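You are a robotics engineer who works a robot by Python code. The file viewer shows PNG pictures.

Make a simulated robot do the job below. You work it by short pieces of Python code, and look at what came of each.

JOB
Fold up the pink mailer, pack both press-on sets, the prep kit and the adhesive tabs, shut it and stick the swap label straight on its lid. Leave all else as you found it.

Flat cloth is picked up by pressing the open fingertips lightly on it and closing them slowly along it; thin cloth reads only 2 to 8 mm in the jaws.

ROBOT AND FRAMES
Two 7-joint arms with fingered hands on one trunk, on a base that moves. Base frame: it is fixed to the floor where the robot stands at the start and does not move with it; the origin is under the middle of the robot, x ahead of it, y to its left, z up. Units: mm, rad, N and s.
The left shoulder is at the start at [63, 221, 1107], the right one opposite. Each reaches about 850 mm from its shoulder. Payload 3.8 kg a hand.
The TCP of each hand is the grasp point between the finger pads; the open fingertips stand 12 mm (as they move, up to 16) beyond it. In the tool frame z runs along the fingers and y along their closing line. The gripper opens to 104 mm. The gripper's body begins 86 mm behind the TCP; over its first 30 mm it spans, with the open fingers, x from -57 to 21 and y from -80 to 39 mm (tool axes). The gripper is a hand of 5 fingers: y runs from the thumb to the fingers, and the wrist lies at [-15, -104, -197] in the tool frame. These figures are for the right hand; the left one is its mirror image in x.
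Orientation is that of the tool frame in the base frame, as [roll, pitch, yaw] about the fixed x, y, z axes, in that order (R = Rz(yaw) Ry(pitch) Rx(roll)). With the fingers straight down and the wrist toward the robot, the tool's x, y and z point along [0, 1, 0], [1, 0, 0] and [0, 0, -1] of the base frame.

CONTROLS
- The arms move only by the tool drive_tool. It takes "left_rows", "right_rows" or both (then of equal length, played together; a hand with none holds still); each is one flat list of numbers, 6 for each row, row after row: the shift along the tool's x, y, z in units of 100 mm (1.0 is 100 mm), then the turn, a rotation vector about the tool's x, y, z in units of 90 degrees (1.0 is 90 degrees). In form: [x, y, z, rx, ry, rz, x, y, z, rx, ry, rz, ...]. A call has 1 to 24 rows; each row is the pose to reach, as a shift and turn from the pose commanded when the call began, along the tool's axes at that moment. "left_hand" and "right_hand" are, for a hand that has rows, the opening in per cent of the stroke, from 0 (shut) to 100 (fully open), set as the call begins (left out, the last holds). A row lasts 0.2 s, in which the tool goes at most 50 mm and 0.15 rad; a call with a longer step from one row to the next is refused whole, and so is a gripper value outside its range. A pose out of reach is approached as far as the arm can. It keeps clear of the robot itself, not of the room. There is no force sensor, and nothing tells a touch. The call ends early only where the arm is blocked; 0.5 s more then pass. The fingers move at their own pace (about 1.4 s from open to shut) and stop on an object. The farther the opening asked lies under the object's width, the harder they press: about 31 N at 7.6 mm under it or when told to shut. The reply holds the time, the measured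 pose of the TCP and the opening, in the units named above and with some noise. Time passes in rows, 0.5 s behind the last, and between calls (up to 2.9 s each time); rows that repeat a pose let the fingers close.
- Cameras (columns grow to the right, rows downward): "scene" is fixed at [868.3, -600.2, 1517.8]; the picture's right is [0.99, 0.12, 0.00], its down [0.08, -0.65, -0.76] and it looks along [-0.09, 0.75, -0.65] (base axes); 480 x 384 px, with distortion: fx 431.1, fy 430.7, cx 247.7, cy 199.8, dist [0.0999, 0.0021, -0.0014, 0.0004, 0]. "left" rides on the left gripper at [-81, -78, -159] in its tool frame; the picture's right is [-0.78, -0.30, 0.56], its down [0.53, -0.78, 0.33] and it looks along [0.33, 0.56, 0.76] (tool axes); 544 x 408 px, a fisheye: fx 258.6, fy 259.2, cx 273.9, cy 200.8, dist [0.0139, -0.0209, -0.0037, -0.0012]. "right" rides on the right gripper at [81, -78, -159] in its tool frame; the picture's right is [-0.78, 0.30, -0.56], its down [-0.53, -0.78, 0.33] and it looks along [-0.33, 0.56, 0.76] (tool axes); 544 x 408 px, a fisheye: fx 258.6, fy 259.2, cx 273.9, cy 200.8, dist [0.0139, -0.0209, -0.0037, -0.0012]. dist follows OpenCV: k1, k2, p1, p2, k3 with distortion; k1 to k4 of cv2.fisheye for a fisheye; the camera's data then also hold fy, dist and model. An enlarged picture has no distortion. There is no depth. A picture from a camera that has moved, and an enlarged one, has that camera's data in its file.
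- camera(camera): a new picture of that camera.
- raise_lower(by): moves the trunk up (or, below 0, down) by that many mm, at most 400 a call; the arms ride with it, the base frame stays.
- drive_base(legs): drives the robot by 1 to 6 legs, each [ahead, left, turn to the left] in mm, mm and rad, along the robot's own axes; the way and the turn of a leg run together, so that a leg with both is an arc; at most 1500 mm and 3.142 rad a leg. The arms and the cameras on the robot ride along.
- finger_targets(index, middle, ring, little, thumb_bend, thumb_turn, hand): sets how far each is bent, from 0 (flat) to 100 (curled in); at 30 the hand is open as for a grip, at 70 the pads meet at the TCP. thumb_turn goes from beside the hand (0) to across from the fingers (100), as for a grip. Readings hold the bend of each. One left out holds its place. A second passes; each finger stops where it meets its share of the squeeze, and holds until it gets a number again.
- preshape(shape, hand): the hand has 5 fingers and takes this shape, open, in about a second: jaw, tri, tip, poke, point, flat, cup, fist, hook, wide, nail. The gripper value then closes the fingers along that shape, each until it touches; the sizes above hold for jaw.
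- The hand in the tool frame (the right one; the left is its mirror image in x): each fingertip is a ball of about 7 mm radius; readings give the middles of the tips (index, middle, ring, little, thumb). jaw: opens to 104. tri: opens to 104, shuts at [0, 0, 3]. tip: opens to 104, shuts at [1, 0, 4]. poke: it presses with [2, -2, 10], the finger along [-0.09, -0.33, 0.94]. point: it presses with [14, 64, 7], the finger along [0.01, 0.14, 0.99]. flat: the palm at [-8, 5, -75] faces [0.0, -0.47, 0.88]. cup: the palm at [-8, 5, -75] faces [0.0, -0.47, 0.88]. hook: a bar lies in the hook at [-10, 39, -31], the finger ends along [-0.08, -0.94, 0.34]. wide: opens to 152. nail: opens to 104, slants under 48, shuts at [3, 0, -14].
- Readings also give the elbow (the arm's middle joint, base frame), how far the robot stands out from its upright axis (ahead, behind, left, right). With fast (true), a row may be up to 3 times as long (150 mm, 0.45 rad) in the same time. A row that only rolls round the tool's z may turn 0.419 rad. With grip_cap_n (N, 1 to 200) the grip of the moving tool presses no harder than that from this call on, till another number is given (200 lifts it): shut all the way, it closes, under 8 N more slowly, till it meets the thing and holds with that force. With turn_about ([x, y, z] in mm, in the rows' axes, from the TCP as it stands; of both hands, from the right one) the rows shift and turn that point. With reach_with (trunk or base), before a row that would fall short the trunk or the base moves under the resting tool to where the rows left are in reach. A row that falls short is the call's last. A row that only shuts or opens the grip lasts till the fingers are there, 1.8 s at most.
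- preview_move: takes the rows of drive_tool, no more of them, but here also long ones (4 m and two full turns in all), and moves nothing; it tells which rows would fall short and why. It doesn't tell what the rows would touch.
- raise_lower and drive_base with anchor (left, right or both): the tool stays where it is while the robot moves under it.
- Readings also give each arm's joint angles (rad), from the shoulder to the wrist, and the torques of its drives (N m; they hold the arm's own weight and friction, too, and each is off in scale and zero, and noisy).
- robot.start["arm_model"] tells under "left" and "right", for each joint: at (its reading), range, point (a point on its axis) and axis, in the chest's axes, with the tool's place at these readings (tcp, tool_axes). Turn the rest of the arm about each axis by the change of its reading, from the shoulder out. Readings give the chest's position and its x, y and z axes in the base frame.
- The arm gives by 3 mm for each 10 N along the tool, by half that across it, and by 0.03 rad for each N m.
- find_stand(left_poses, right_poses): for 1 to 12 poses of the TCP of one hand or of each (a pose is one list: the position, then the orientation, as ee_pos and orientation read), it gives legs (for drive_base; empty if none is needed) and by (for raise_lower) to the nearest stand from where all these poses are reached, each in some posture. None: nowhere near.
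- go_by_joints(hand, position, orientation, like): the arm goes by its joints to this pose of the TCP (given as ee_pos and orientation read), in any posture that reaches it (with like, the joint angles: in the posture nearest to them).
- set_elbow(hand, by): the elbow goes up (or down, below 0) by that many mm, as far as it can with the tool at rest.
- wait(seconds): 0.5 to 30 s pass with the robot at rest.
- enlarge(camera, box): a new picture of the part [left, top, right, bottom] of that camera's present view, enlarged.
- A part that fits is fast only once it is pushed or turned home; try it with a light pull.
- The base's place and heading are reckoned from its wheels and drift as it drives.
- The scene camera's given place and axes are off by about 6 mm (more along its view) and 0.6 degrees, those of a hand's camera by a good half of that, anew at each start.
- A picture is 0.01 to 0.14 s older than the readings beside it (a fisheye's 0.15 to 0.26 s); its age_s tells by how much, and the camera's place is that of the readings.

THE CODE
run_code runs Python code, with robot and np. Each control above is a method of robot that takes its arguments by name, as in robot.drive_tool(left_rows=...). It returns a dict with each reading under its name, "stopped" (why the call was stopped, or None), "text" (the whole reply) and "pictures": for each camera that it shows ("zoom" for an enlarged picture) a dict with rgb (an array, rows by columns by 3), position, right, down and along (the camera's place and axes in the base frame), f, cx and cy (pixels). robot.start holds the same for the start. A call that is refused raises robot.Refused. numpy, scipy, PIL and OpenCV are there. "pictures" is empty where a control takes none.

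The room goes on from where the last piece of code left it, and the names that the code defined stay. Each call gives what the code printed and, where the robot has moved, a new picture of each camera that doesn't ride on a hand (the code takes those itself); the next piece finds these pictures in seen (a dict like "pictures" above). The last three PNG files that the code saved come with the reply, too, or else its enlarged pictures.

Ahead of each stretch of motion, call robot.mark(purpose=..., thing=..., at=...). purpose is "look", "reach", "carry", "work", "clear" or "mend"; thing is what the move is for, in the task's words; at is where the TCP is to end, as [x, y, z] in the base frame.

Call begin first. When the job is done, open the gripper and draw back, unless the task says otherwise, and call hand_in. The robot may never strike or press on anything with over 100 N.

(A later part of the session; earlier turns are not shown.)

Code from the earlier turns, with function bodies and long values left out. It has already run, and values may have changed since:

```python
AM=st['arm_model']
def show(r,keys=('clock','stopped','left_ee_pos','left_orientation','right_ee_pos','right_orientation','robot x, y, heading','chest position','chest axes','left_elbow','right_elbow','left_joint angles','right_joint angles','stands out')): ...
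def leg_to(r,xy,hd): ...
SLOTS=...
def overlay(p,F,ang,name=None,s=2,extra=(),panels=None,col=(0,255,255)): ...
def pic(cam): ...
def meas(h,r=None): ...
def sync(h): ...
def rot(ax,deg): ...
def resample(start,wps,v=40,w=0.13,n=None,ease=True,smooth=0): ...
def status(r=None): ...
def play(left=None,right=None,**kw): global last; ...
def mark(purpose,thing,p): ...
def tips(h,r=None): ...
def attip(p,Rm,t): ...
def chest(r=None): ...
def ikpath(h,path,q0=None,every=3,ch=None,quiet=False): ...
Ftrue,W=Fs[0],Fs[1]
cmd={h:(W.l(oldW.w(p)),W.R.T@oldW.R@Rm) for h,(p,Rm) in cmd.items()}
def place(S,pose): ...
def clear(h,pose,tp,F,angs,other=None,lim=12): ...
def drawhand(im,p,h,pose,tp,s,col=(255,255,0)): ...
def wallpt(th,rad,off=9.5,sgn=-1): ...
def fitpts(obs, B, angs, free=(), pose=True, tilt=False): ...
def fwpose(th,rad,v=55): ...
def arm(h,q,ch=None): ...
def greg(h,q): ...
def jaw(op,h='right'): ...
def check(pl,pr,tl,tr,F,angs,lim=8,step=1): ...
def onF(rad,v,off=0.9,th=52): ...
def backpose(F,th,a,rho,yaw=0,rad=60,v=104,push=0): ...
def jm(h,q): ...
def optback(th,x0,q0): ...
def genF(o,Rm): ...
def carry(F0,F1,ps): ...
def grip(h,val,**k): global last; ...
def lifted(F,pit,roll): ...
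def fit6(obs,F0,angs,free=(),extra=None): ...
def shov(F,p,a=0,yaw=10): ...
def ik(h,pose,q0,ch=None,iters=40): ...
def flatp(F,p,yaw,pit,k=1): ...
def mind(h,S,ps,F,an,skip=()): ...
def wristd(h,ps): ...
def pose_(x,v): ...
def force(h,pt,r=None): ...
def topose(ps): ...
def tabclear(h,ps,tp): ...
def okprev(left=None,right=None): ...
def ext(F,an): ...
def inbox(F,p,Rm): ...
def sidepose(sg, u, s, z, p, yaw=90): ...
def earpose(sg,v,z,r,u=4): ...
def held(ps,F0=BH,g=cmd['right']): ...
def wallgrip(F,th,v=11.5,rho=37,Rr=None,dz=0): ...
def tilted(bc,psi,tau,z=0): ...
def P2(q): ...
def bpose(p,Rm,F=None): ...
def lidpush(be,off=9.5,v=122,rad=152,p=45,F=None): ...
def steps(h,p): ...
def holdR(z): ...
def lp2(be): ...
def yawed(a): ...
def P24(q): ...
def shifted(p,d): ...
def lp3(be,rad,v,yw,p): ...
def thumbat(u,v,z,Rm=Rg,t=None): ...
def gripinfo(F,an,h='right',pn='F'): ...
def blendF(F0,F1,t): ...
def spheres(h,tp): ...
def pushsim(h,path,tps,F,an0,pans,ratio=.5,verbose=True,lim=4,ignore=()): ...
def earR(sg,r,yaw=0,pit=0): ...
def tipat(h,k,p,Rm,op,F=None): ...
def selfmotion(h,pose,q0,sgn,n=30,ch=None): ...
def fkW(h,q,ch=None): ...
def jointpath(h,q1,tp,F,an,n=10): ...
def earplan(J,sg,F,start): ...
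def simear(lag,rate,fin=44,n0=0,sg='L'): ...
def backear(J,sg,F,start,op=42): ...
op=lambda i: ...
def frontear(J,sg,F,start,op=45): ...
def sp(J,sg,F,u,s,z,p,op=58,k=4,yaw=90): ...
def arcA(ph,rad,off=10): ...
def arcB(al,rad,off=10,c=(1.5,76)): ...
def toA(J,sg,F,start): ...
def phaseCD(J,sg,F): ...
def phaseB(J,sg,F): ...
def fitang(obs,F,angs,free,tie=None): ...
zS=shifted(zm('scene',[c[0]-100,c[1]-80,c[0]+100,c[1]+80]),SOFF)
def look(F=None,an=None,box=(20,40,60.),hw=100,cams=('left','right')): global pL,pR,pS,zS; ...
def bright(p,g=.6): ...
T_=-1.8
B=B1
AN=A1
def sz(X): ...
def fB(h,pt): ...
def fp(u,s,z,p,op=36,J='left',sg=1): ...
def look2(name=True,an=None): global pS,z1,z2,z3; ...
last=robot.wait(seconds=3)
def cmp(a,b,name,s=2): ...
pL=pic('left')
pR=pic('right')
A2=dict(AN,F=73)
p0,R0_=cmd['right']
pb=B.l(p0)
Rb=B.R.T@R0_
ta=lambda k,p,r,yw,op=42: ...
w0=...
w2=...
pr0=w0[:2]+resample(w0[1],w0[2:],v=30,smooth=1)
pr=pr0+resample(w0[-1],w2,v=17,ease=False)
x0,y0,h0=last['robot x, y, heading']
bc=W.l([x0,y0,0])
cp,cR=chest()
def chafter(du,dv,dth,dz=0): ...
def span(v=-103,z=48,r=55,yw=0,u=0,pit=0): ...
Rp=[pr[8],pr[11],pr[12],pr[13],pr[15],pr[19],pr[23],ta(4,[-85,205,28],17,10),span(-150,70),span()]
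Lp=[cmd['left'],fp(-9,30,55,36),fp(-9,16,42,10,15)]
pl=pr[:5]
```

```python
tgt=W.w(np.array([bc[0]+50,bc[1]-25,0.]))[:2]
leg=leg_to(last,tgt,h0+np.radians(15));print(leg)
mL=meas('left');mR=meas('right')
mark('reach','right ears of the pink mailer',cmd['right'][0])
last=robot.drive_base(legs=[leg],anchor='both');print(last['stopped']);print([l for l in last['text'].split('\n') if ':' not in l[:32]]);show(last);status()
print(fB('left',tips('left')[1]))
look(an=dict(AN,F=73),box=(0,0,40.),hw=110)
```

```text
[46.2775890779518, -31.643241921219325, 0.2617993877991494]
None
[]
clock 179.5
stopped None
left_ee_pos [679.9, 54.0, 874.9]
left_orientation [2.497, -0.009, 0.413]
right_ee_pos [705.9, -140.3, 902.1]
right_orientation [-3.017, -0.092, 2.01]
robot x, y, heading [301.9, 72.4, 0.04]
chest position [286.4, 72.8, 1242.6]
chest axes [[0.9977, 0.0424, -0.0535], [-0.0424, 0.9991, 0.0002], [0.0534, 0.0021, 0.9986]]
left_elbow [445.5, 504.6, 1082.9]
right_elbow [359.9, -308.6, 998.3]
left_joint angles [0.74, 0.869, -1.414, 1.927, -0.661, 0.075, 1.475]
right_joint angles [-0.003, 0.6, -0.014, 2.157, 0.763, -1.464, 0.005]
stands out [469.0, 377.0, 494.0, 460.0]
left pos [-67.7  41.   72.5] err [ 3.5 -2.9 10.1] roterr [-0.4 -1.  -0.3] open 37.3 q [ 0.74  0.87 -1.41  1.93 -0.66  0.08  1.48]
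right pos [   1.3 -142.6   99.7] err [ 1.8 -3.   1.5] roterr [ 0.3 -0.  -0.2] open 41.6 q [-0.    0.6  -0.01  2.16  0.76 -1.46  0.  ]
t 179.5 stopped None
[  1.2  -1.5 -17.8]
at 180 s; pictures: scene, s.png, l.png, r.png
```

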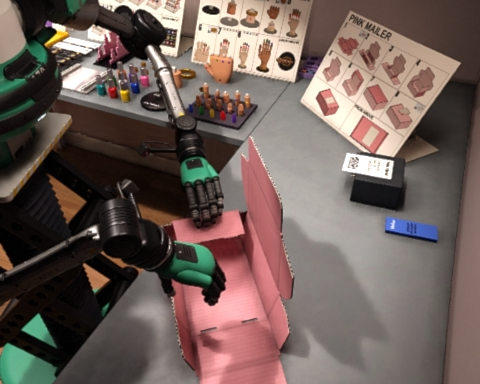

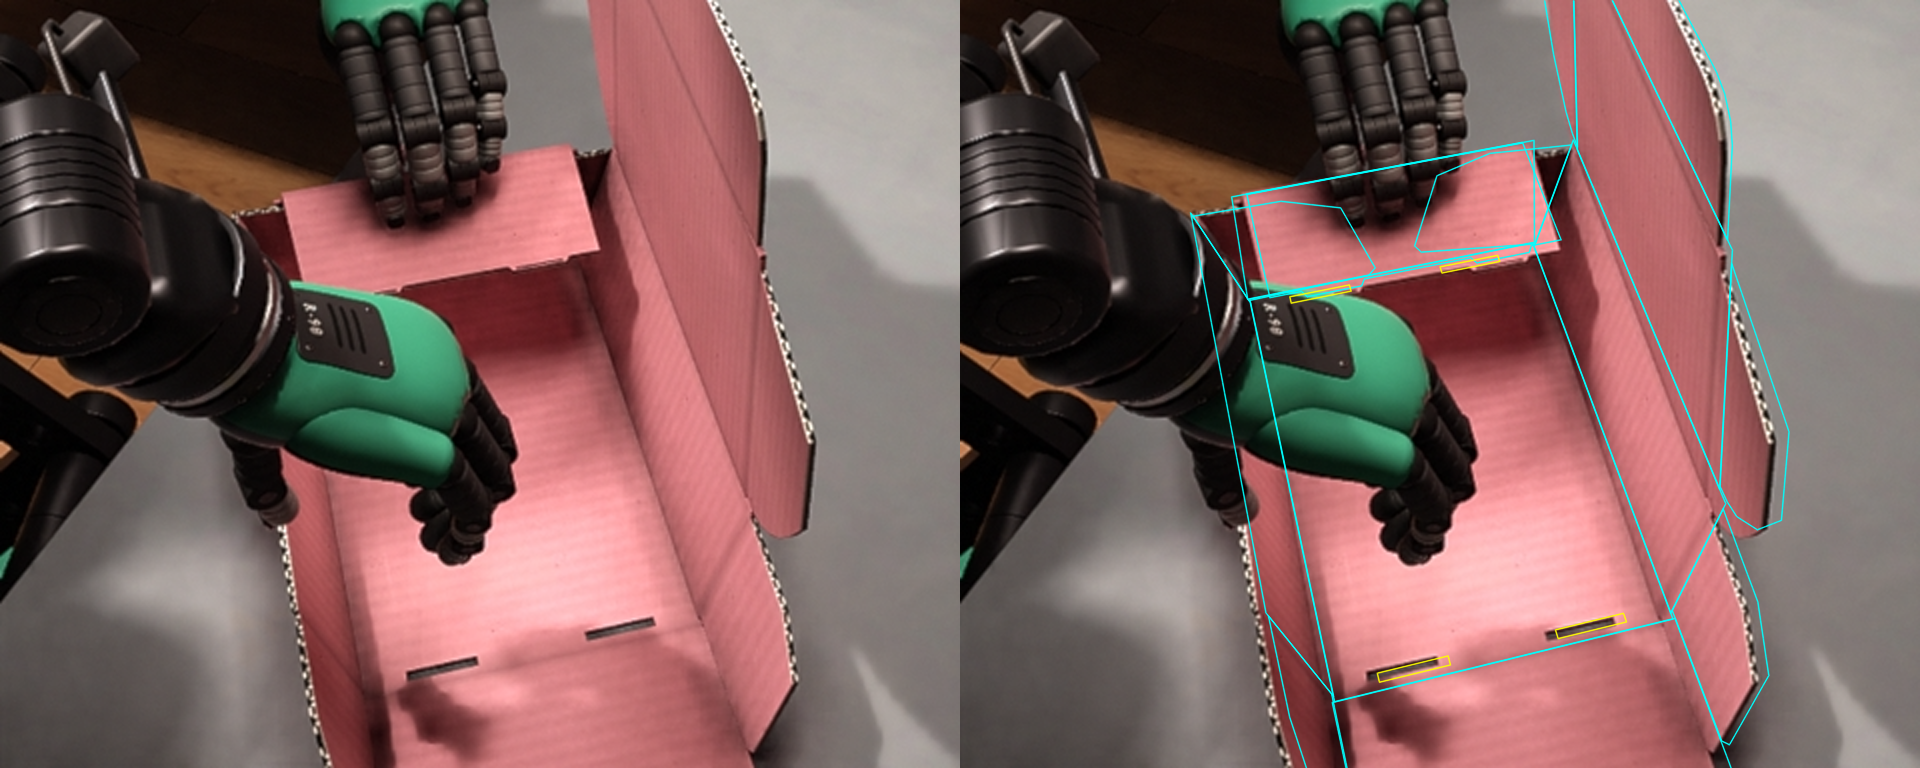

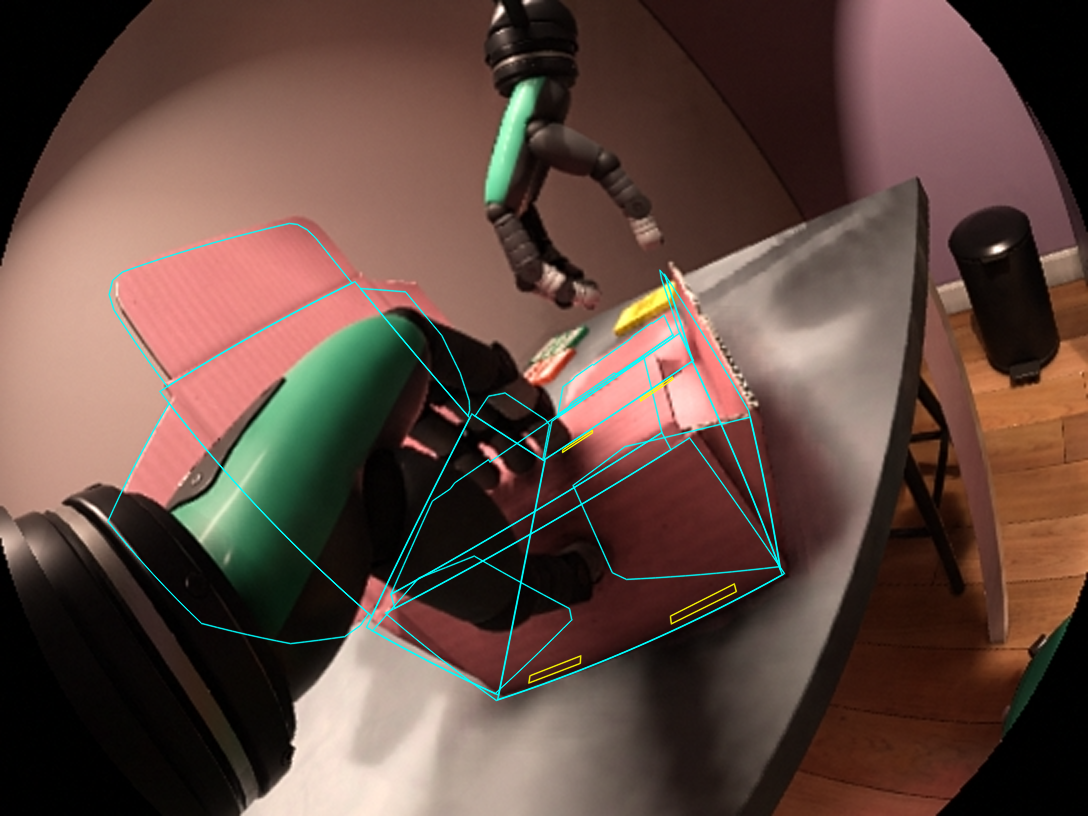

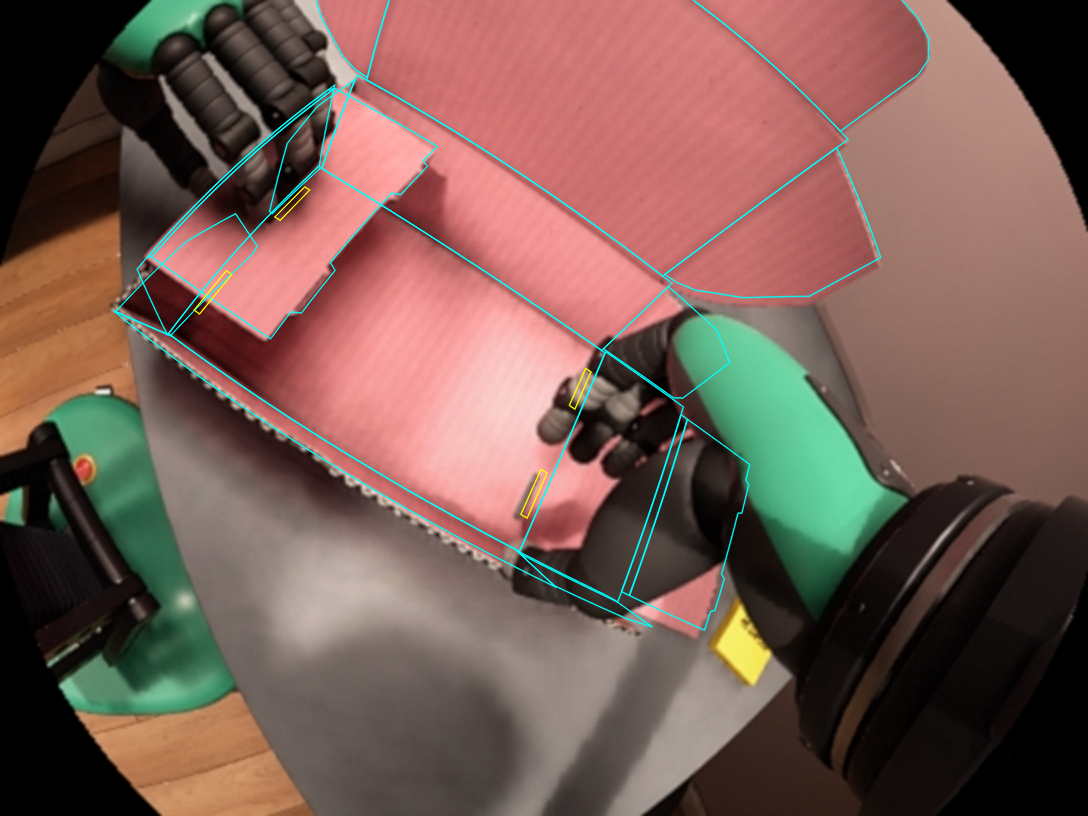

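```python
print([s_.mean(0).round(1) for s_ in SLOTS],[ (s_.max(0)-s_.min(0)).round(1) for s_ in SLOTS])
obs=[(zS,'base',[-39.5,-112.25],P2((442,668.5))),(zS,'base',[39.5,-112.25],P2((620,629.5))),(zS,'eBR',[129.2,-185.4,-.9],P2((796,683))),(zS,'eBR',[79.5,-183,-.9],P2((752,753))),(zS,'iL',[68.4,270,T_],P2((598,249))),(zS,'eBL',[145,115.5],P2((609,153))),
(pR,'F',[-147.5,115.7,-.9],P2((117,310))),(pR,'iL',[-68.4,270,T_],P2((273,340))),(pR,'iL',[68.4,270,T_],P2((440,152))),(pR,'base',[-39.5,-112.25],P2((530,497))),(pR,'dR',[262.9,-171.1],P2((884,265))),(pR,'dR',[211.1,-171.4],P2((816,304))),
(pL,'oL',[-75.5,118.5,T_],P2((786,570))),(pL,'oL',[75.5,118.5,T_],P2((501,693))),(pL,'F',[-147.5,115.7,-.9],P2((753,407)))]
B1,A1=fitpts(obs,B,dict(AN,F=73),['iL','F','B','lid'])
B=B1;AN=A1;print(sz(tips('left')))
overlay(zS,B,AN,'s.png',2);overlay(pR,B,AN,'r.png',2)
sync('right');cmd['right']=(cmd['right'][0]-[1,0,1],cmd['right'][1]);cmd['left']=(cmd['left'][0]+[0,-1,0],cmd['left'][1])
w0=[bpose([-70,-85,104],earR(-1,6,0,-7)),bpose([-10,-175,100],earR(-1,18,0,-3)),ta(0,[72,232,66],24,-3),ta(0,[94,212,30],19,0),ta(0,[92,167,19],16,0)]
w2=[ta(0,[70,165,20],16,0),ta(0,[52,158,22],16,0),ta(0,[38,145,24],17,0),ta(0,[30,127,25],20,0),ta(0,[29,108,25],24,0),ta(0,[32,88,25],27,0),ta(0,[37,76,25],28,0)]
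pr0=resample(cmd['right'],w0[1:],v=30,smooth=1);pr=pr0+resample(w0[-1],w2,v=17,ease=False)
print(len(pr0),len(pr),steps('right',pr))
A3=pushsim('right',pr,jaw(42,'right'),B,AN,['eBR'],lim=7)
ikpath('right',pr,every=4);print(okprev(right=pr))
```

```text
[array([ 39.2, 112.2,   0. ]), array([  39.2, -112.2,    0. ]), array([-39.2, 112.2,   0. ]), array([ -39.2, -112.2,    0. ])] [array([30.8,  4.5,  0. ]), array([30.8,  4.5,  0. ]), array([30.8,  4.5,  0. ]), array([30.8,  4.5,  0. ])]
pose [ 10.3 -36.4] 35.9 {'F': 74.0, 'B': 74.7, 'lid': 14.3, 'eFL': 105, 'eBL': 97, 'oL': 91, 'sL': 46, 'iL': 44.3} res mm [2.4 1.9 1.4 1.6 1.2 1.8 2.1 2.5 0.5 2.9 0.7 2.1 1.7 2.9 1.6]
[[-23.6  31.5  84.2]
 [ -6.5  33.   86.3]
 [  9.7  31.1  88.4]
 [ 25.   24.7  99.6]
 [-17.2  -8.6  53.6]]
12 20 (np.float64(26.8), np.float64(0.061))
0 eBR 0(mid) |  tab 84 oth 156 
1 eBR 0(mid) |  tab 85 oth 176 
2 eBR 0(mid) |  tab 85 oth 198 
3 eBR 0(mid) |  tab 84 oth 221 
4 eBR 0(mid) |  tab 80 oth 243 
5 eBR 0(mid) |  tab 72 oth 265 
6 eBR 0(ind) |  tab 62 oth 287 
7 eBR 0(ind) |  tab 49 oth 302 
8 eBR 0(ind) |  tab 34 oth 288 
9 eBR 0(ind) |  tab 20 oth 256 
10 eBR 0(ind) |  tab 12 oth 228 
11 eBR 0(ind) |  tab 8 oth 207 
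12 eBR 16(ind) |  tab 9 oth 208 
13 eBR 34(ind) |  tab 11 oth 207 
14 eBR 53(ind) |  tab 12 oth 204 
15 eBR 72(ind) |  tab 13 oth 201 
16 eBR 90(ind) |  tab 12 oth 198 
17 eBR 109(ind) |  tab 10 oth 191 
18 eBR 127(ind) | oR/ring:6 tab 9 oth 176 
19 eBR 142(ind) | base/ring:6 tab 8 oth 162 
0 [ 0.02  0.62 -0.    2.1   0.82 -1.44 -0.02] err 0.0 0.0 elbow [-292. -389.  199.] wrist [ -23. -230.  304.]
4 [ 0.29  0.63  0.02  1.6   1.11 -1.36 -0.24] err 0.0 0.0 elbow [-232. -376.  216.] wrist [  83. -305.  282.]
8 [ 0.59  0.55 -0.1   1.06  1.16 -1.25 -0.53] err 0.0 0.0 elbow [-171. -335.  238.] wrist [ 158. -320.  227.]
12 [ 0.38  0.54 -0.15  1.36  1.03 -1.12 -0.34] err 0.0 0.0 elbow [-214. -343.  208.] wrist [ 106. -265.  207.]
16 [ 0.17  0.58 -0.08  1.6   1.08 -1.13 -0.24] err 0.0 0.0 elbow [-261. -368.  197.] wrist [  54. -271.  206.]
19 [ 0.16  0.52 -0.1   1.62  1.13 -1.13 -0.19] err 0.0 0.0 elbow [-267. -354.  188.] wrist [  44. -246.  193.]
True
at 180 s; pictures: scene, s.png, r.png
```

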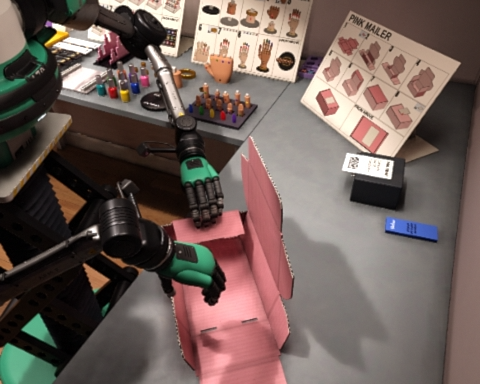

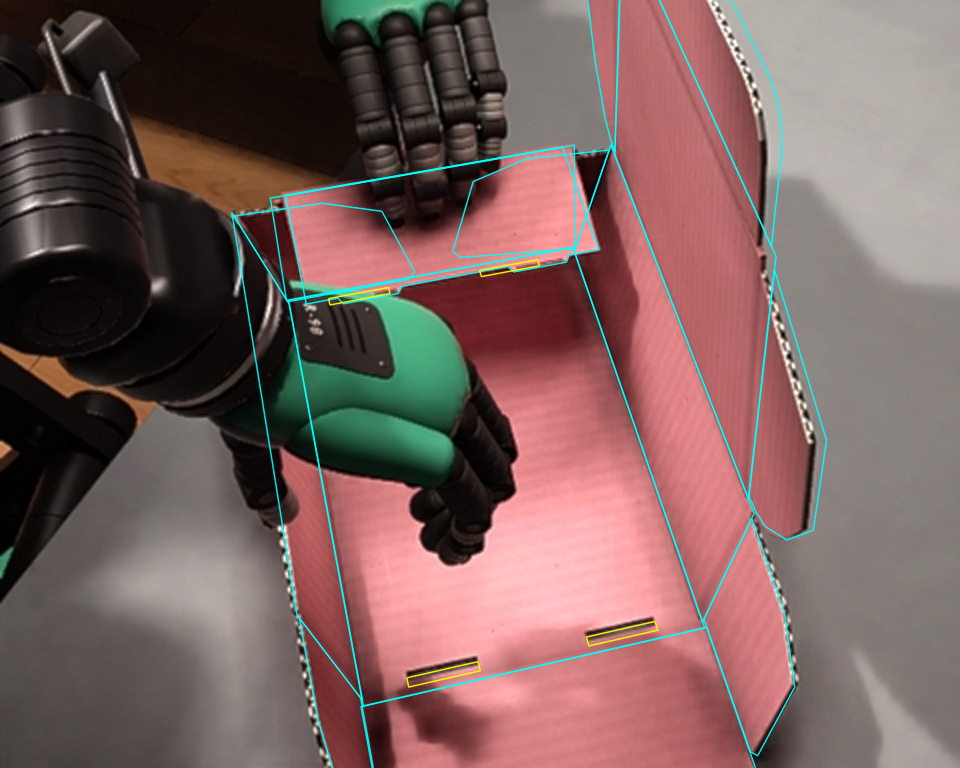

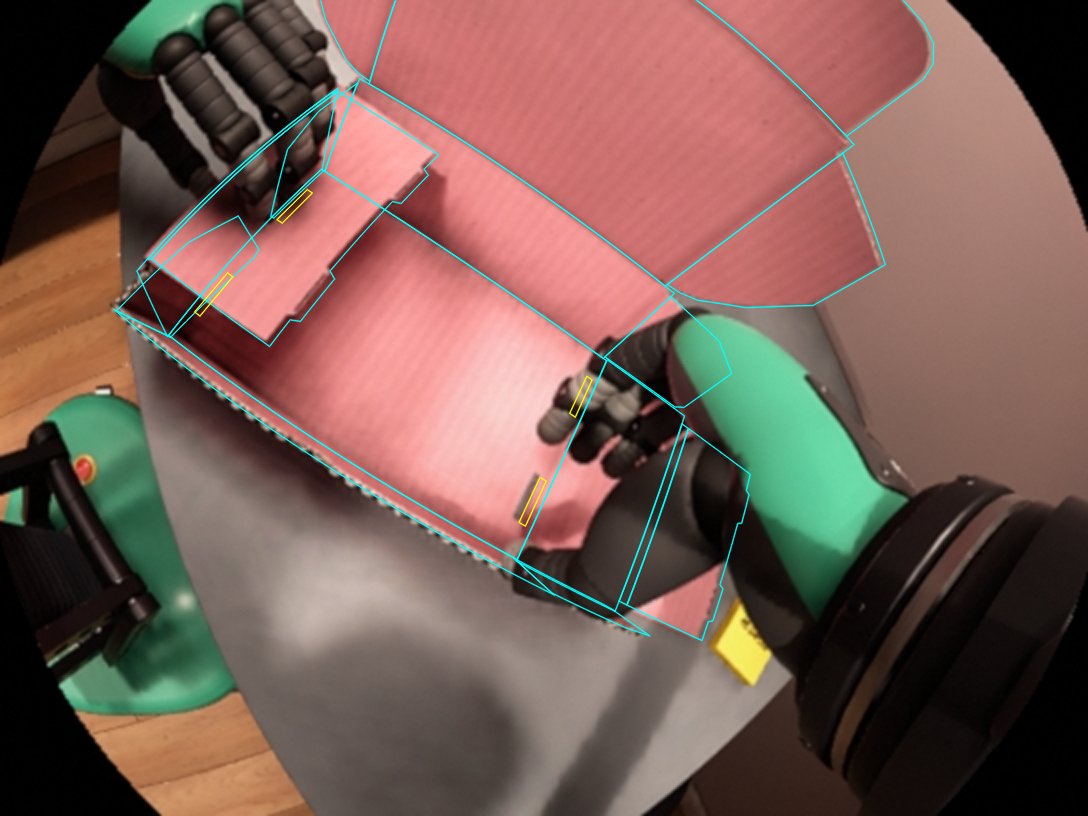

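```python
mark('work','back right ear of the pink mailer',pr[13][0]);play(right=pr[:14]);status()
print(fB('left',tips('left')[1]),fB('right',tips('right')[0]))
look(an=dict(AN,eBR=34),box=(0,-60,40.),hw=110,cams=('right',))
```

```text
left pos [-66.3  41.2  73.9] err [ 4.9 -1.7 11.5] roterr [-0.3 -1.3 -0.1] open 35.5 q [ 0.74  0.88 -1.41  1.93 -0.66  0.07  1.47]
right pos [ 140.3 -154.4   25.9] err [ 5.4 -0.7  2.6] roterr [-0.2 -0.1 -0.1] open 42.8 q [ 0.33  0.49 -0.04  1.42  0.97 -1.18 -0.36]
t 182.8 stopped None
[ 1.6 -2.2 -4.4] [-0.8  0.4 -0.6]
at 183 s; pictures: scene, s.png, r.png
```

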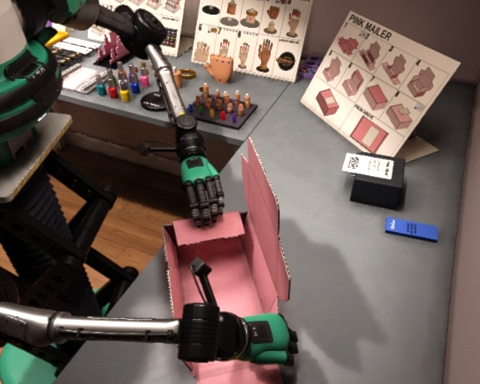

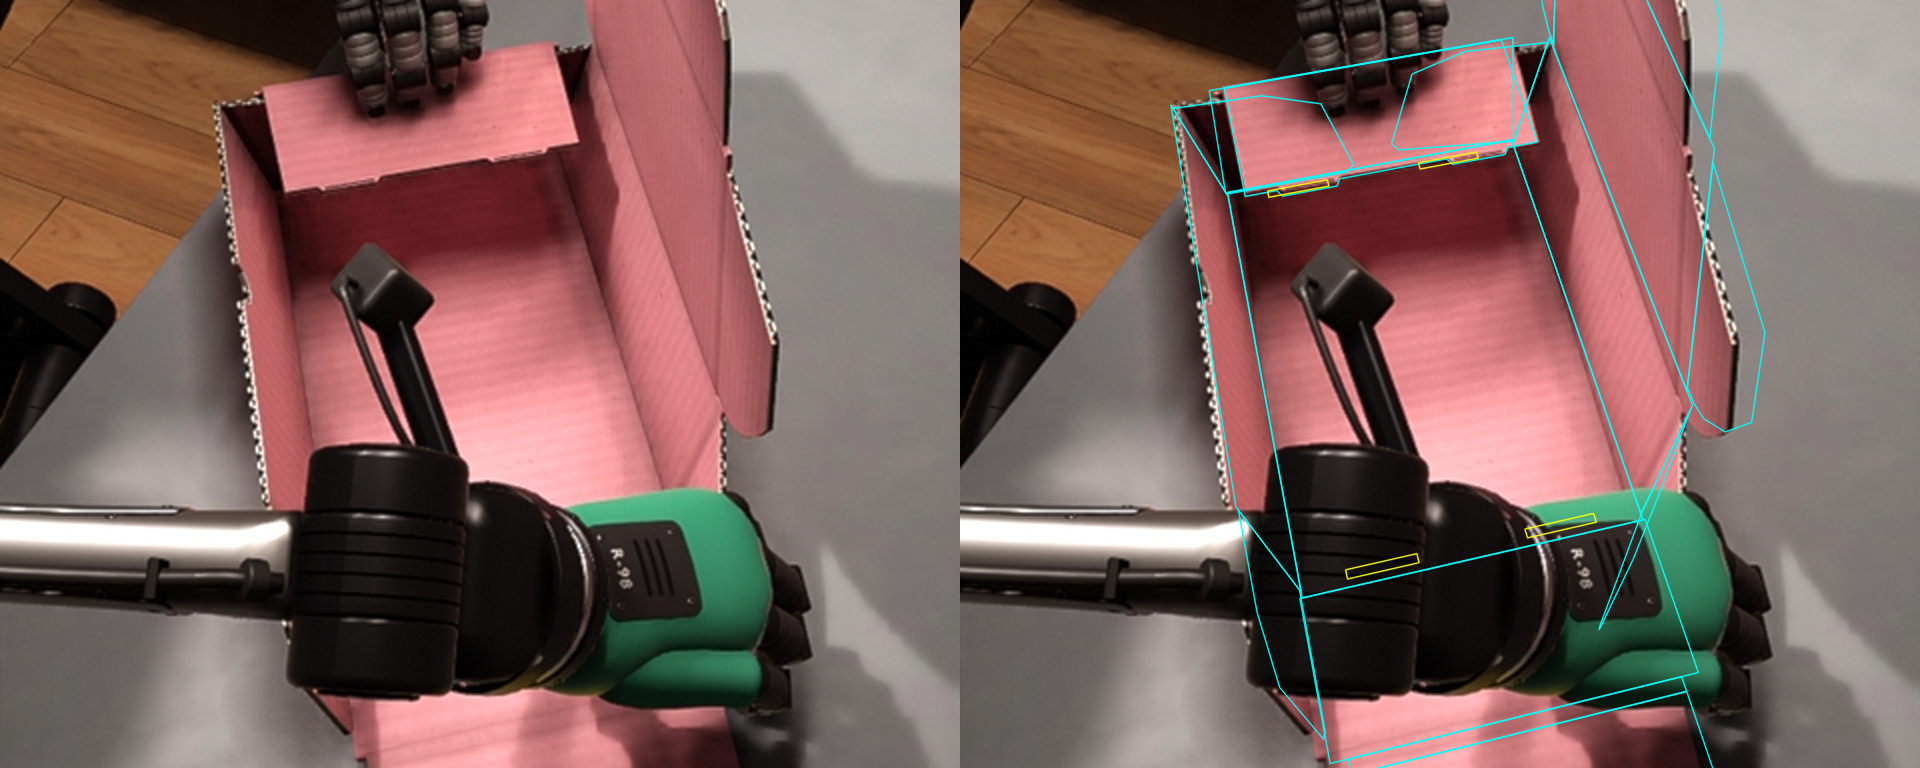

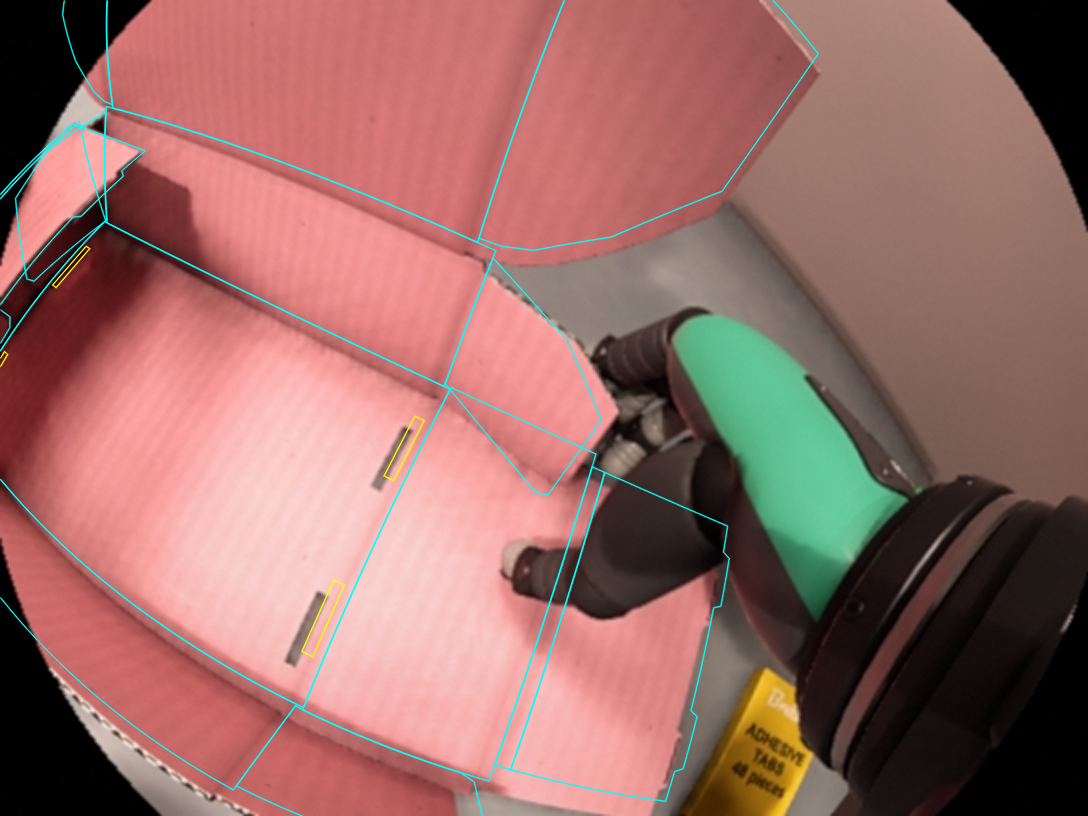

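```python
print(last['text'])
print(force('left',tips('left')[1]))
pL=pic('left');overlay(pL,B,AN,'l.png',2)
```

```text
clock: 182.8
left_ee_pos: [681.3, 53.9, 876.3]
left_orientation: [2.495, -0.015, 0.418]
left_opening: 35.5
left_shape: wide
left_bend: [56.0, 57.0, 56.0, 56.0, 56.0, 100.0]
left_fingertips: [[-5.8, 24.9, 4.0], [11.1, 23.8, 3.9], [27.3, 26.5, 0.3], [42.8, 28.1, -12.3], [0.0, -25.5, 2.8]]
left_joint angles: [0.742, 0.876, -1.414, 1.934, -0.66, 0.072, 1.473]
left_joint torques: [7.38, 3.68, 4.93, 3.07, -0.15, -0.28, -0.24]
left_elbow: [448.0, 507.1, 1083.5]
right_ee_pos: [838.8, -183.0, 828.3]
right_orientation: [-3.141, -0.276, 1.97]
right_opening: 42.8
right_shape: jaw
right_bend: [53.0, 54.0, 54.0, 54.0, 54.0, 100.0]
right_fingertips: [[6.1, 28.9, 4.3], [-11.1, 28.1, 2.8], [-27.7, 28.7, 0.4], [-41.4, 30.4, -12.8], [-0.5, -29.6, 3.5]]
right_joint angles: [0.328, 0.487, -0.045, 1.422, 0.967, -1.183, -0.36]
right_joint torques: [9.43, 5.45, 3.44, 5.19, 0.68, 0.18, -0.06]
right_elbow: [440.2, -276.0, 1000.9]
right joints allow a turn about the tool's z of: [2.618, -1.047]
trunk travel left (down, up): [-314.0, 142.0]
robot x, y, heading: [301.9, 72.4, 0.04]
stands out: [596.0, 377.0, 495.0, 434.0]
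chest position: [287.4, 73.3, 1243.2]
chest axes: [[0.9976, 0.0425, -0.0544], [-0.0425, 0.9991, 0.0], [0.0543, 0.0023, 0.9985]]
(array([ 2.6, -0.8, -4.4]), array([ 0.53, -0.31,  0.26, -0.76,  0.24,  0.3 , -0.05]))
at 183 s; pictures: l.png
```

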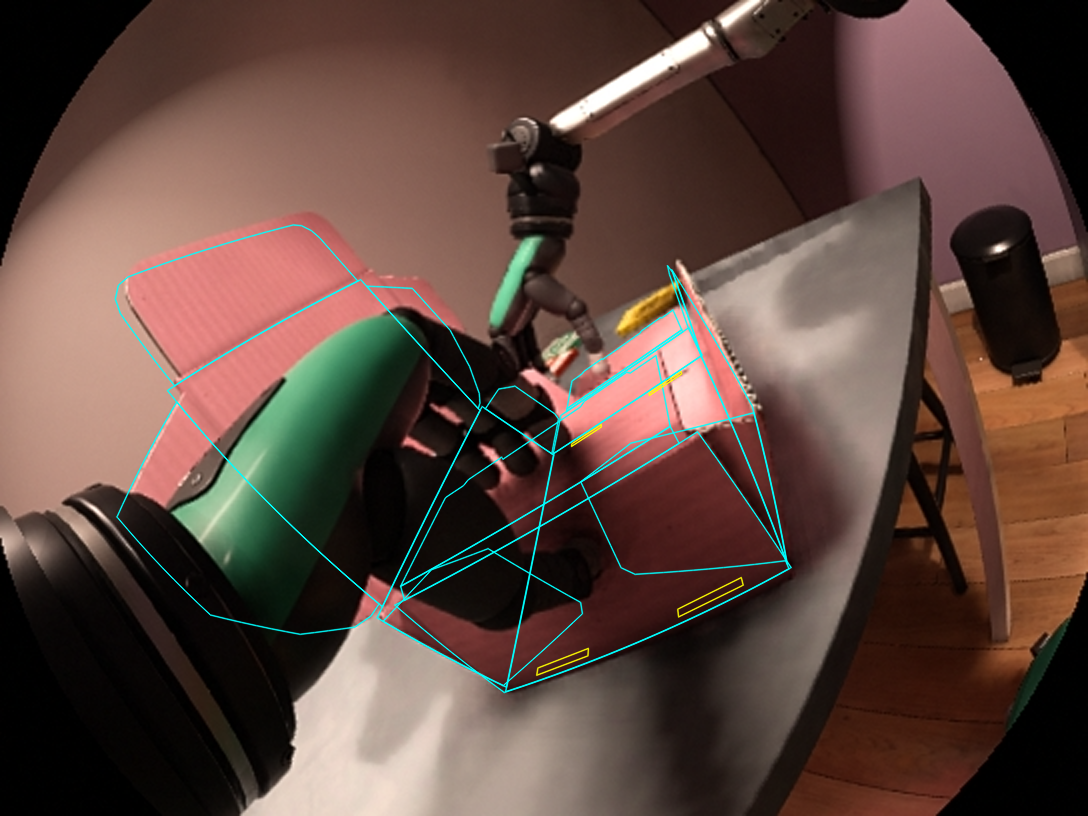

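```python
obs=[(zS,'F',[-147.5,115.7,-.9],P2((217,104))),(zS,'eBL',[145,115.5],P2((589,48))),(zS,'iL',[68.4,270,T_],P2((578,142))),(zS,'iL',[-68.4,270,T_],P2((287,191))),(zS,'dR',[262.9,-171.1,-.9],P2((774,343))),
(pR,'base',[39.2,-112.25],P2((392,458))),(pR,'base',[-39.2,-112.25],P2((306,628))),(pR,'eBR',[129.2,-185.4],P2((616,412))),(pR,'eBR',[79.5,-183],P2((568,480))),(pR,'dR',[262.9,-171.1],P2((819,71))),(pR,'dR',[211.1,-171.4],P2((717,213))),
(pL,'oL',[-75.5,118.5,T_],P2((791,568))),(pL,'oL',[75.5,118.5,T_],P2((506,690))),(pL,'F',[-147.5,115.7,-.9],P2((758,406)))]
B,AN=fitpts(obs,B,dict(AN,eBR=25),['iL','F','B','lid','eBR'])
print(sz(tips('left')));print(B.l(tips('right')).round(1))
m=meas('left');cmd['left']=(m[0]-[0,0,3],cmd['left'][1])
m=meas('right');cmd['right']=(m[0]-[0,0,1.5],cmd['right'][1])
pl=resample(cmd['left'],[(cmd['left'][0]-[0,0,7],cmd['left'][1])],n=2)
w2=[ta(0,[52,158,22],16,0),ta(0,[38,145,24],17,0),ta(0,[30,127,25],20,0),ta(0,[29,108,25],24,0),ta(0,[32,88,25],27,0),ta(0,[37,76,25],28,0)]
pr=[cmd['right']]+resample(cmd['right'],w2,v=14,ease=False);print(steps('right',pr))
A3=pushsim('right',pr,jaw(42,'right'),B,AN,['eBR'],lim=7)
print(okprev(left=pl,right=pr))
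```

```text
pose [  7.7 -37.1] 34.7 {'F': 75.3, 'B': 73.9, 'lid': 19.0, 'eFL': 105, 'eBL': 97, 'oL': 91, 'sL': 46, 'iL': 45.3, 'eBR': 18.1} res mm [3.6 2.3 2.1 3.2 0.7 2.9 2.8 3.4 2.4 2.2 1.9 2.9 2.4 2.3]
[[-21.3  34.6  85.6]
 [ -4.5  33.   85.3]
 [ 11.7  32.4  90. ]
 [ 26.7  25.5 101.3]
 [-16.6  -6.6  56.3]]
[[  70.9 -164.4   23.4]
 [  70.5 -181.4   20.2]
 [  71.4 -198.    18. ]
 [  73.4 -214.7   26.9]
 [  12.6 -172.1   22.4]]
(np.float64(13.8), np.float64(0.048))
0 eBR 23(ind) |  tab 12 oth 212 
1 eBR 38(ind) |  tab 12 oth 208 
2 eBR 53(ind) |  tab 12 oth 205 
3 eBR 69(ind) |  tab 13 oth 203 
4 eBR 84(ind) |  tab 13 oth 200 
5 eBR 100(ind) |  tab 11 oth 197 
6 eBR 115(ind) |  tab 10 oth 185 
7 eBR 129(ind) | base/ring:6 oR/ring:6 tab 9 oth 172 
8 eBR 142(ind) | base/ring:6 tab 8 oth 161 
True
at 183 s; pictures: scene
```

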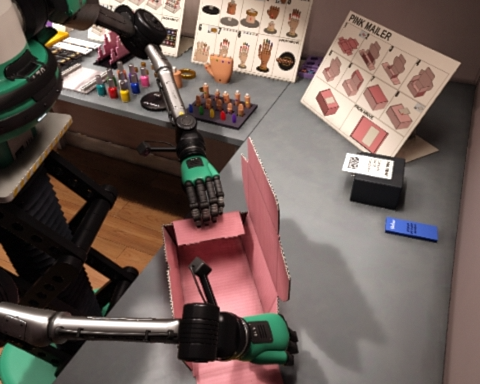

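```python
mark('work','back right ear of the pink mailer',pr[-1][0]);play(left=pl,right=pr);status()
print(fB('left',tips('left')[1]),fB('right',tips('right')[0]))
look(an=dict(AN,eBR=140),box=(0,-60,40.),hw=110)
```

```text
left pos [-66.4  41.4  71.8] err [-0.2  0.3  7.9] roterr [-0.9 -1.8 -0.1] open 38.3 q [ 0.7   0.87 -1.37  1.92 -0.66  0.09  1.45]
right pos [  61.3 -101.3   25.4] err [-1.4 -1.  -0.3] roterr [ 0.   0.1 -0. ] open 41.4 q [ 0.12  0.41  0.01  1.66  1.03 -1.21 -0.21]
t 185.8 stopped None
[  1.8  -5.5 -12.1] [ 1.7 -0.2 -1.9]
at 186 s; pictures: scene, s.png, l.png, r.png
```

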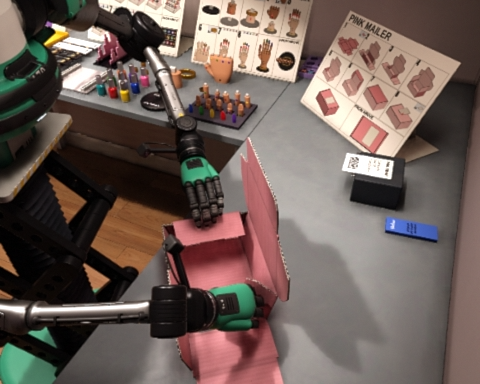

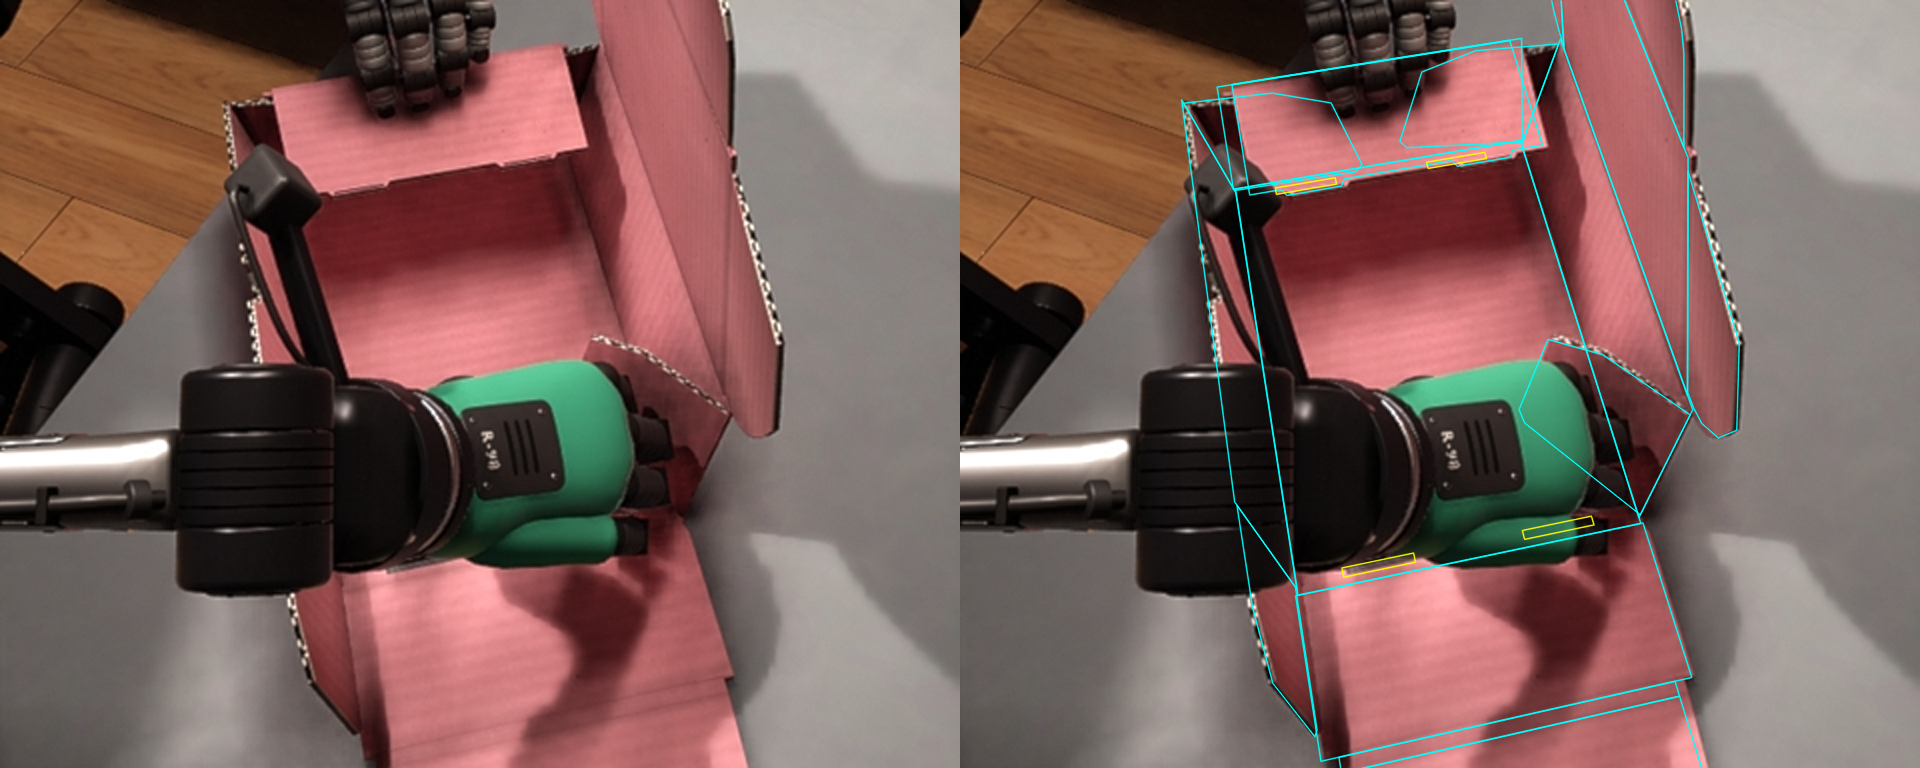

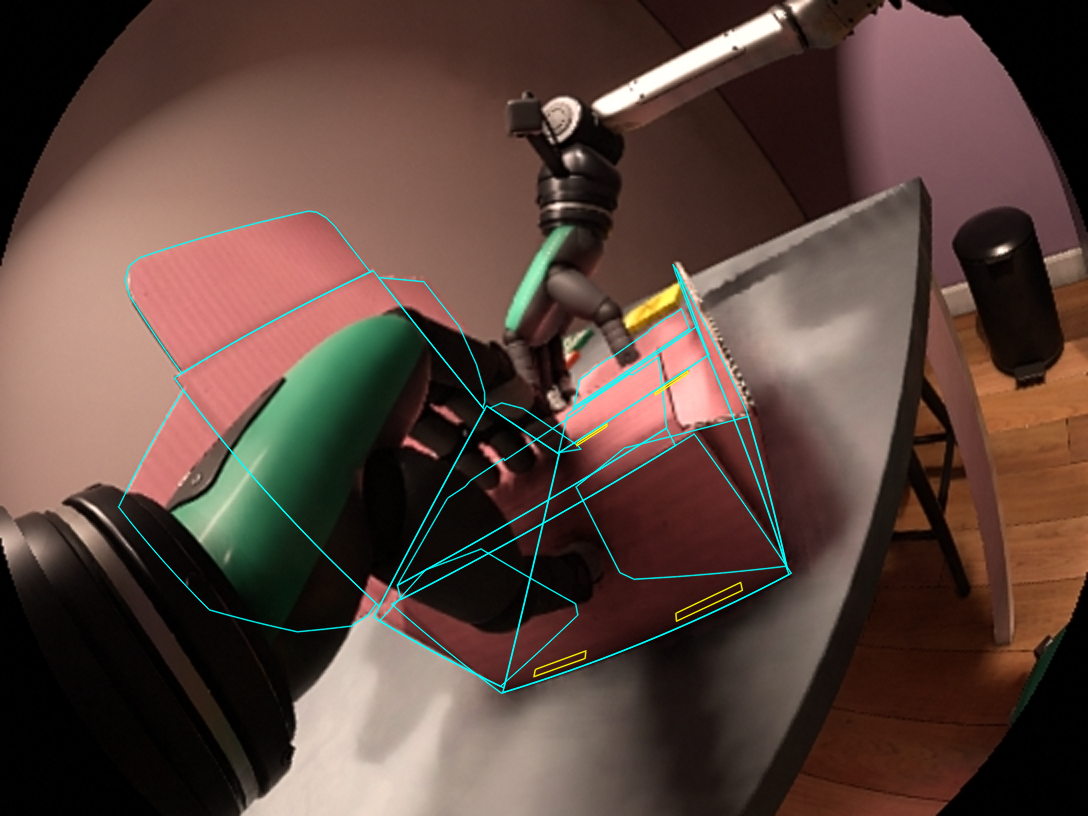

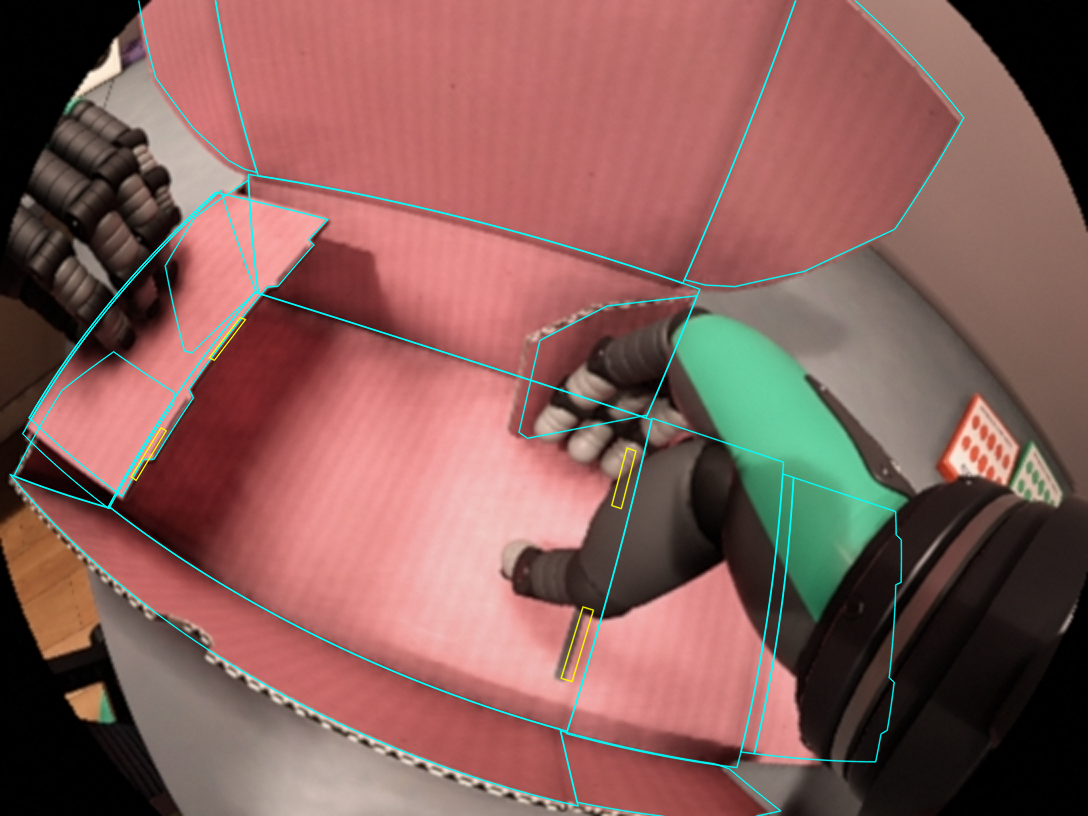

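```python
AN['eBR']=73
w1=[ta(0,[34,112,26],25,0),ta(0,[35,155,29],22,0),ta(0,[28,200,33],20,3),ta(4,[-58,217,32],18,10),ta(4,[-88,206,26],17,16),ta(4,[-91,169,20],16,20)]
w2=[ta(4,[-68,165,20],16,23),ta(4,[-51,157,22],16,26),ta(4,[-38,143,24],17,26),ta(4,[-31,124,25],20,17),ta(4,[-31,104,25],25,7),ta(4,[-34,86,25],28,2),ta(4,[-39,75,25],28,2)]
p1=resample(cmd['right'],w1,v=26,smooth=1);pr=p1+resample(w1[-1],w2,v=16,ease=False);print(len(p1),len(pr),steps('right',pr))
c0=cmd['right'];cmd['right']=pr[3]
A3=pushsim('right',pr[4:],jaw(42,'right'),B,AN,['eFR','eBR'],lim=7)
cmd['right']=c0
ikpath('right',pr,every=5);print(okprev(right=pr))
tabs=np.array([[134,-250],[208,-266],[198,-318],[122,-302]]);
for i in range(0,len(pr),2):
    S=spheres('right',jaw(42));X=place(S,pr[i]);dd=np.hypot(np.maximum(0,np.abs(X[:,0]-165)-45),np.maximum(0,np.abs(X[:,1]+284)-36));print(round((np.hypot(dd,np.maximum(0,X[:,2]-13))-S[:,3]).min()),end=' ')
```

```text
10 19 (np.float64(24.7), np.float64(0.121))
0 eFR 0(thu) eBR 73(ind) |  tab 19 oth 254 
1 eFR 0(thu) eBR 73(ind) |  tab 21 oth 264 
2 eFR 0(thu) eBR 73(ind) |  tab 20 oth 265 
3 eFR 0(thu) eBR 73(ind) |  tab 17 oth 256 
4 eFR 2(thu) eBR 73(ind) |  tab 13 oth 238 
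5 eFR 1(thu) eBR 73(ind) |  tab 11 oth 222 
6 eFR 17(thu) eBR 73(ind) |  tab 11 oth 210 
7 eFR 36(thu) eBR 73(ind) |  tab 12 oth 197 
8 eFR 54(thu) eBR 73(ind) |  tab 13 oth 185 
9 eFR 71(thu) eBR 73(ind) |  tab 14 oth 177 
10 eFR 87(thu) eBR 75(ind) |  tab 14 oth 178 
11 eFR 102(thu) eBR 93(ind) |  tab 13 oth 181 
12 eFR 116(thu) eBR 112(ind) |  tab 12 oth 181 
13 eFR 131(thu) eBR 126(ind) |  tab 11 oth 166 
14 eFR 145(thu) eBR 132(ind) |  tab 10 oth 151 
0 [ 0.14  0.43  0.02  1.62  1.04 -1.21 -0.24] err 0.0 0.0 elbow [-276. -336.  177.] wrist [  44. -258.  196.]
5 [ 0.16  0.57  0.11  1.53  1.06 -1.19 -0.31] err 0.0 0.0 elbow [-265. -371.  199.] wrist [  63. -338.  216.]
10 [-0.12  0.48  0.17  1.87  0.73 -1.08  0.09] err 0.0 0.0 elbow [-338. -370.  180.] wrist [ -17. -301.  209.]
15 [ 0.02  0.46  0.04  1.77  0.85 -1.1   0.01] err 0.0 0.0 elbow [-303. -352.  177.] wrist [  12. -260.  206.]
18 [ 0.04  0.47 -0.    1.74  1.05 -1.15 -0.14] err 0.0 0.0 elbow [-300. -352.  177.] wrist [  13. -252.  195.]
True
90 67 28 5 9 8 21 53 79 96
at 186 s; pictures: scene
```

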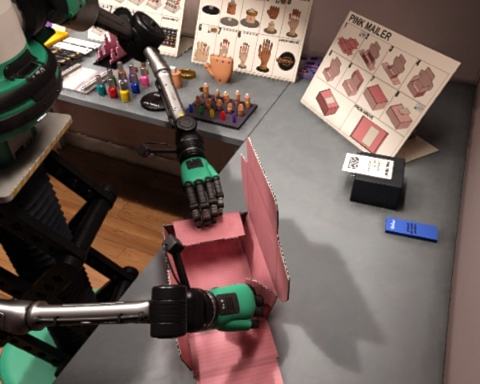

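```python
w1=[ta(0,[34,112,26],25,0),ta(0,[35,155,31],22,0),ta(0,[26,200,39],20,3),ta(4,[-60,217,39],17,10),ta(4,[-94,208,33],16,16),ta(4,[-95,170,23],15,20)]
w2=[ta(4,[-68,165,21],16,23),ta(4,[-51,157,22],16,26),ta(4,[-38,143,24],17,26),ta(4,[-31,124,25],20,17),ta(4,[-31,104,25],25,7),ta(4,[-34,86,25],28,2),ta(4,[-39,75,25],28,2)]
p1=resample(cmd['right'],w1,v=26,smooth=1);pr=p1+resample(w1[-1],w2,v=16,ease=False);print(len(p1),len(pr),steps('right',pr))
def tabd(ps,tp):
    S=spheres('right',tp);X=place(S,ps);dd=np.hypot(np.maximum(0,np.abs(X[:,0]-165)-45),np.maximum(0,np.abs(X[:,1]+284)-36));return round((np.hypot(dd,np.maximum(0,X[:,2]-13))-S[:,3]).min())
d=[tabd(p_,jaw(42)) for p_ in pr];print(d);print([round(mind('right',spheres('right',jaw(42)),p_,B,AN)['eFR']) for p_ in pr[:12]])
if okprev(right=pr) and min(d)>=10:
    mark('work','front right ear of the pink mailer',pr[-1][0]);play(right=pr);status()
    print(fB('left',tips('left')[1]),fB('right',tips('right')[0]))
    look(an=dict(AN,eBR=132,eFR=145),box=(0,-60,40.),hw=110)
```

```text
10 20 (np.float64(25.4), np.float64(0.114))
[90, 79, 67, 48, 29, 19, 12, 9, 15, 20, 12, 7, 14, 27, 42, 58, 71, 81, 88, 96]
[44, 43, 44, 42, 39, 32, 22, 10, 2, 4, -11, 0]
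at 186 s; pictures: scene
```

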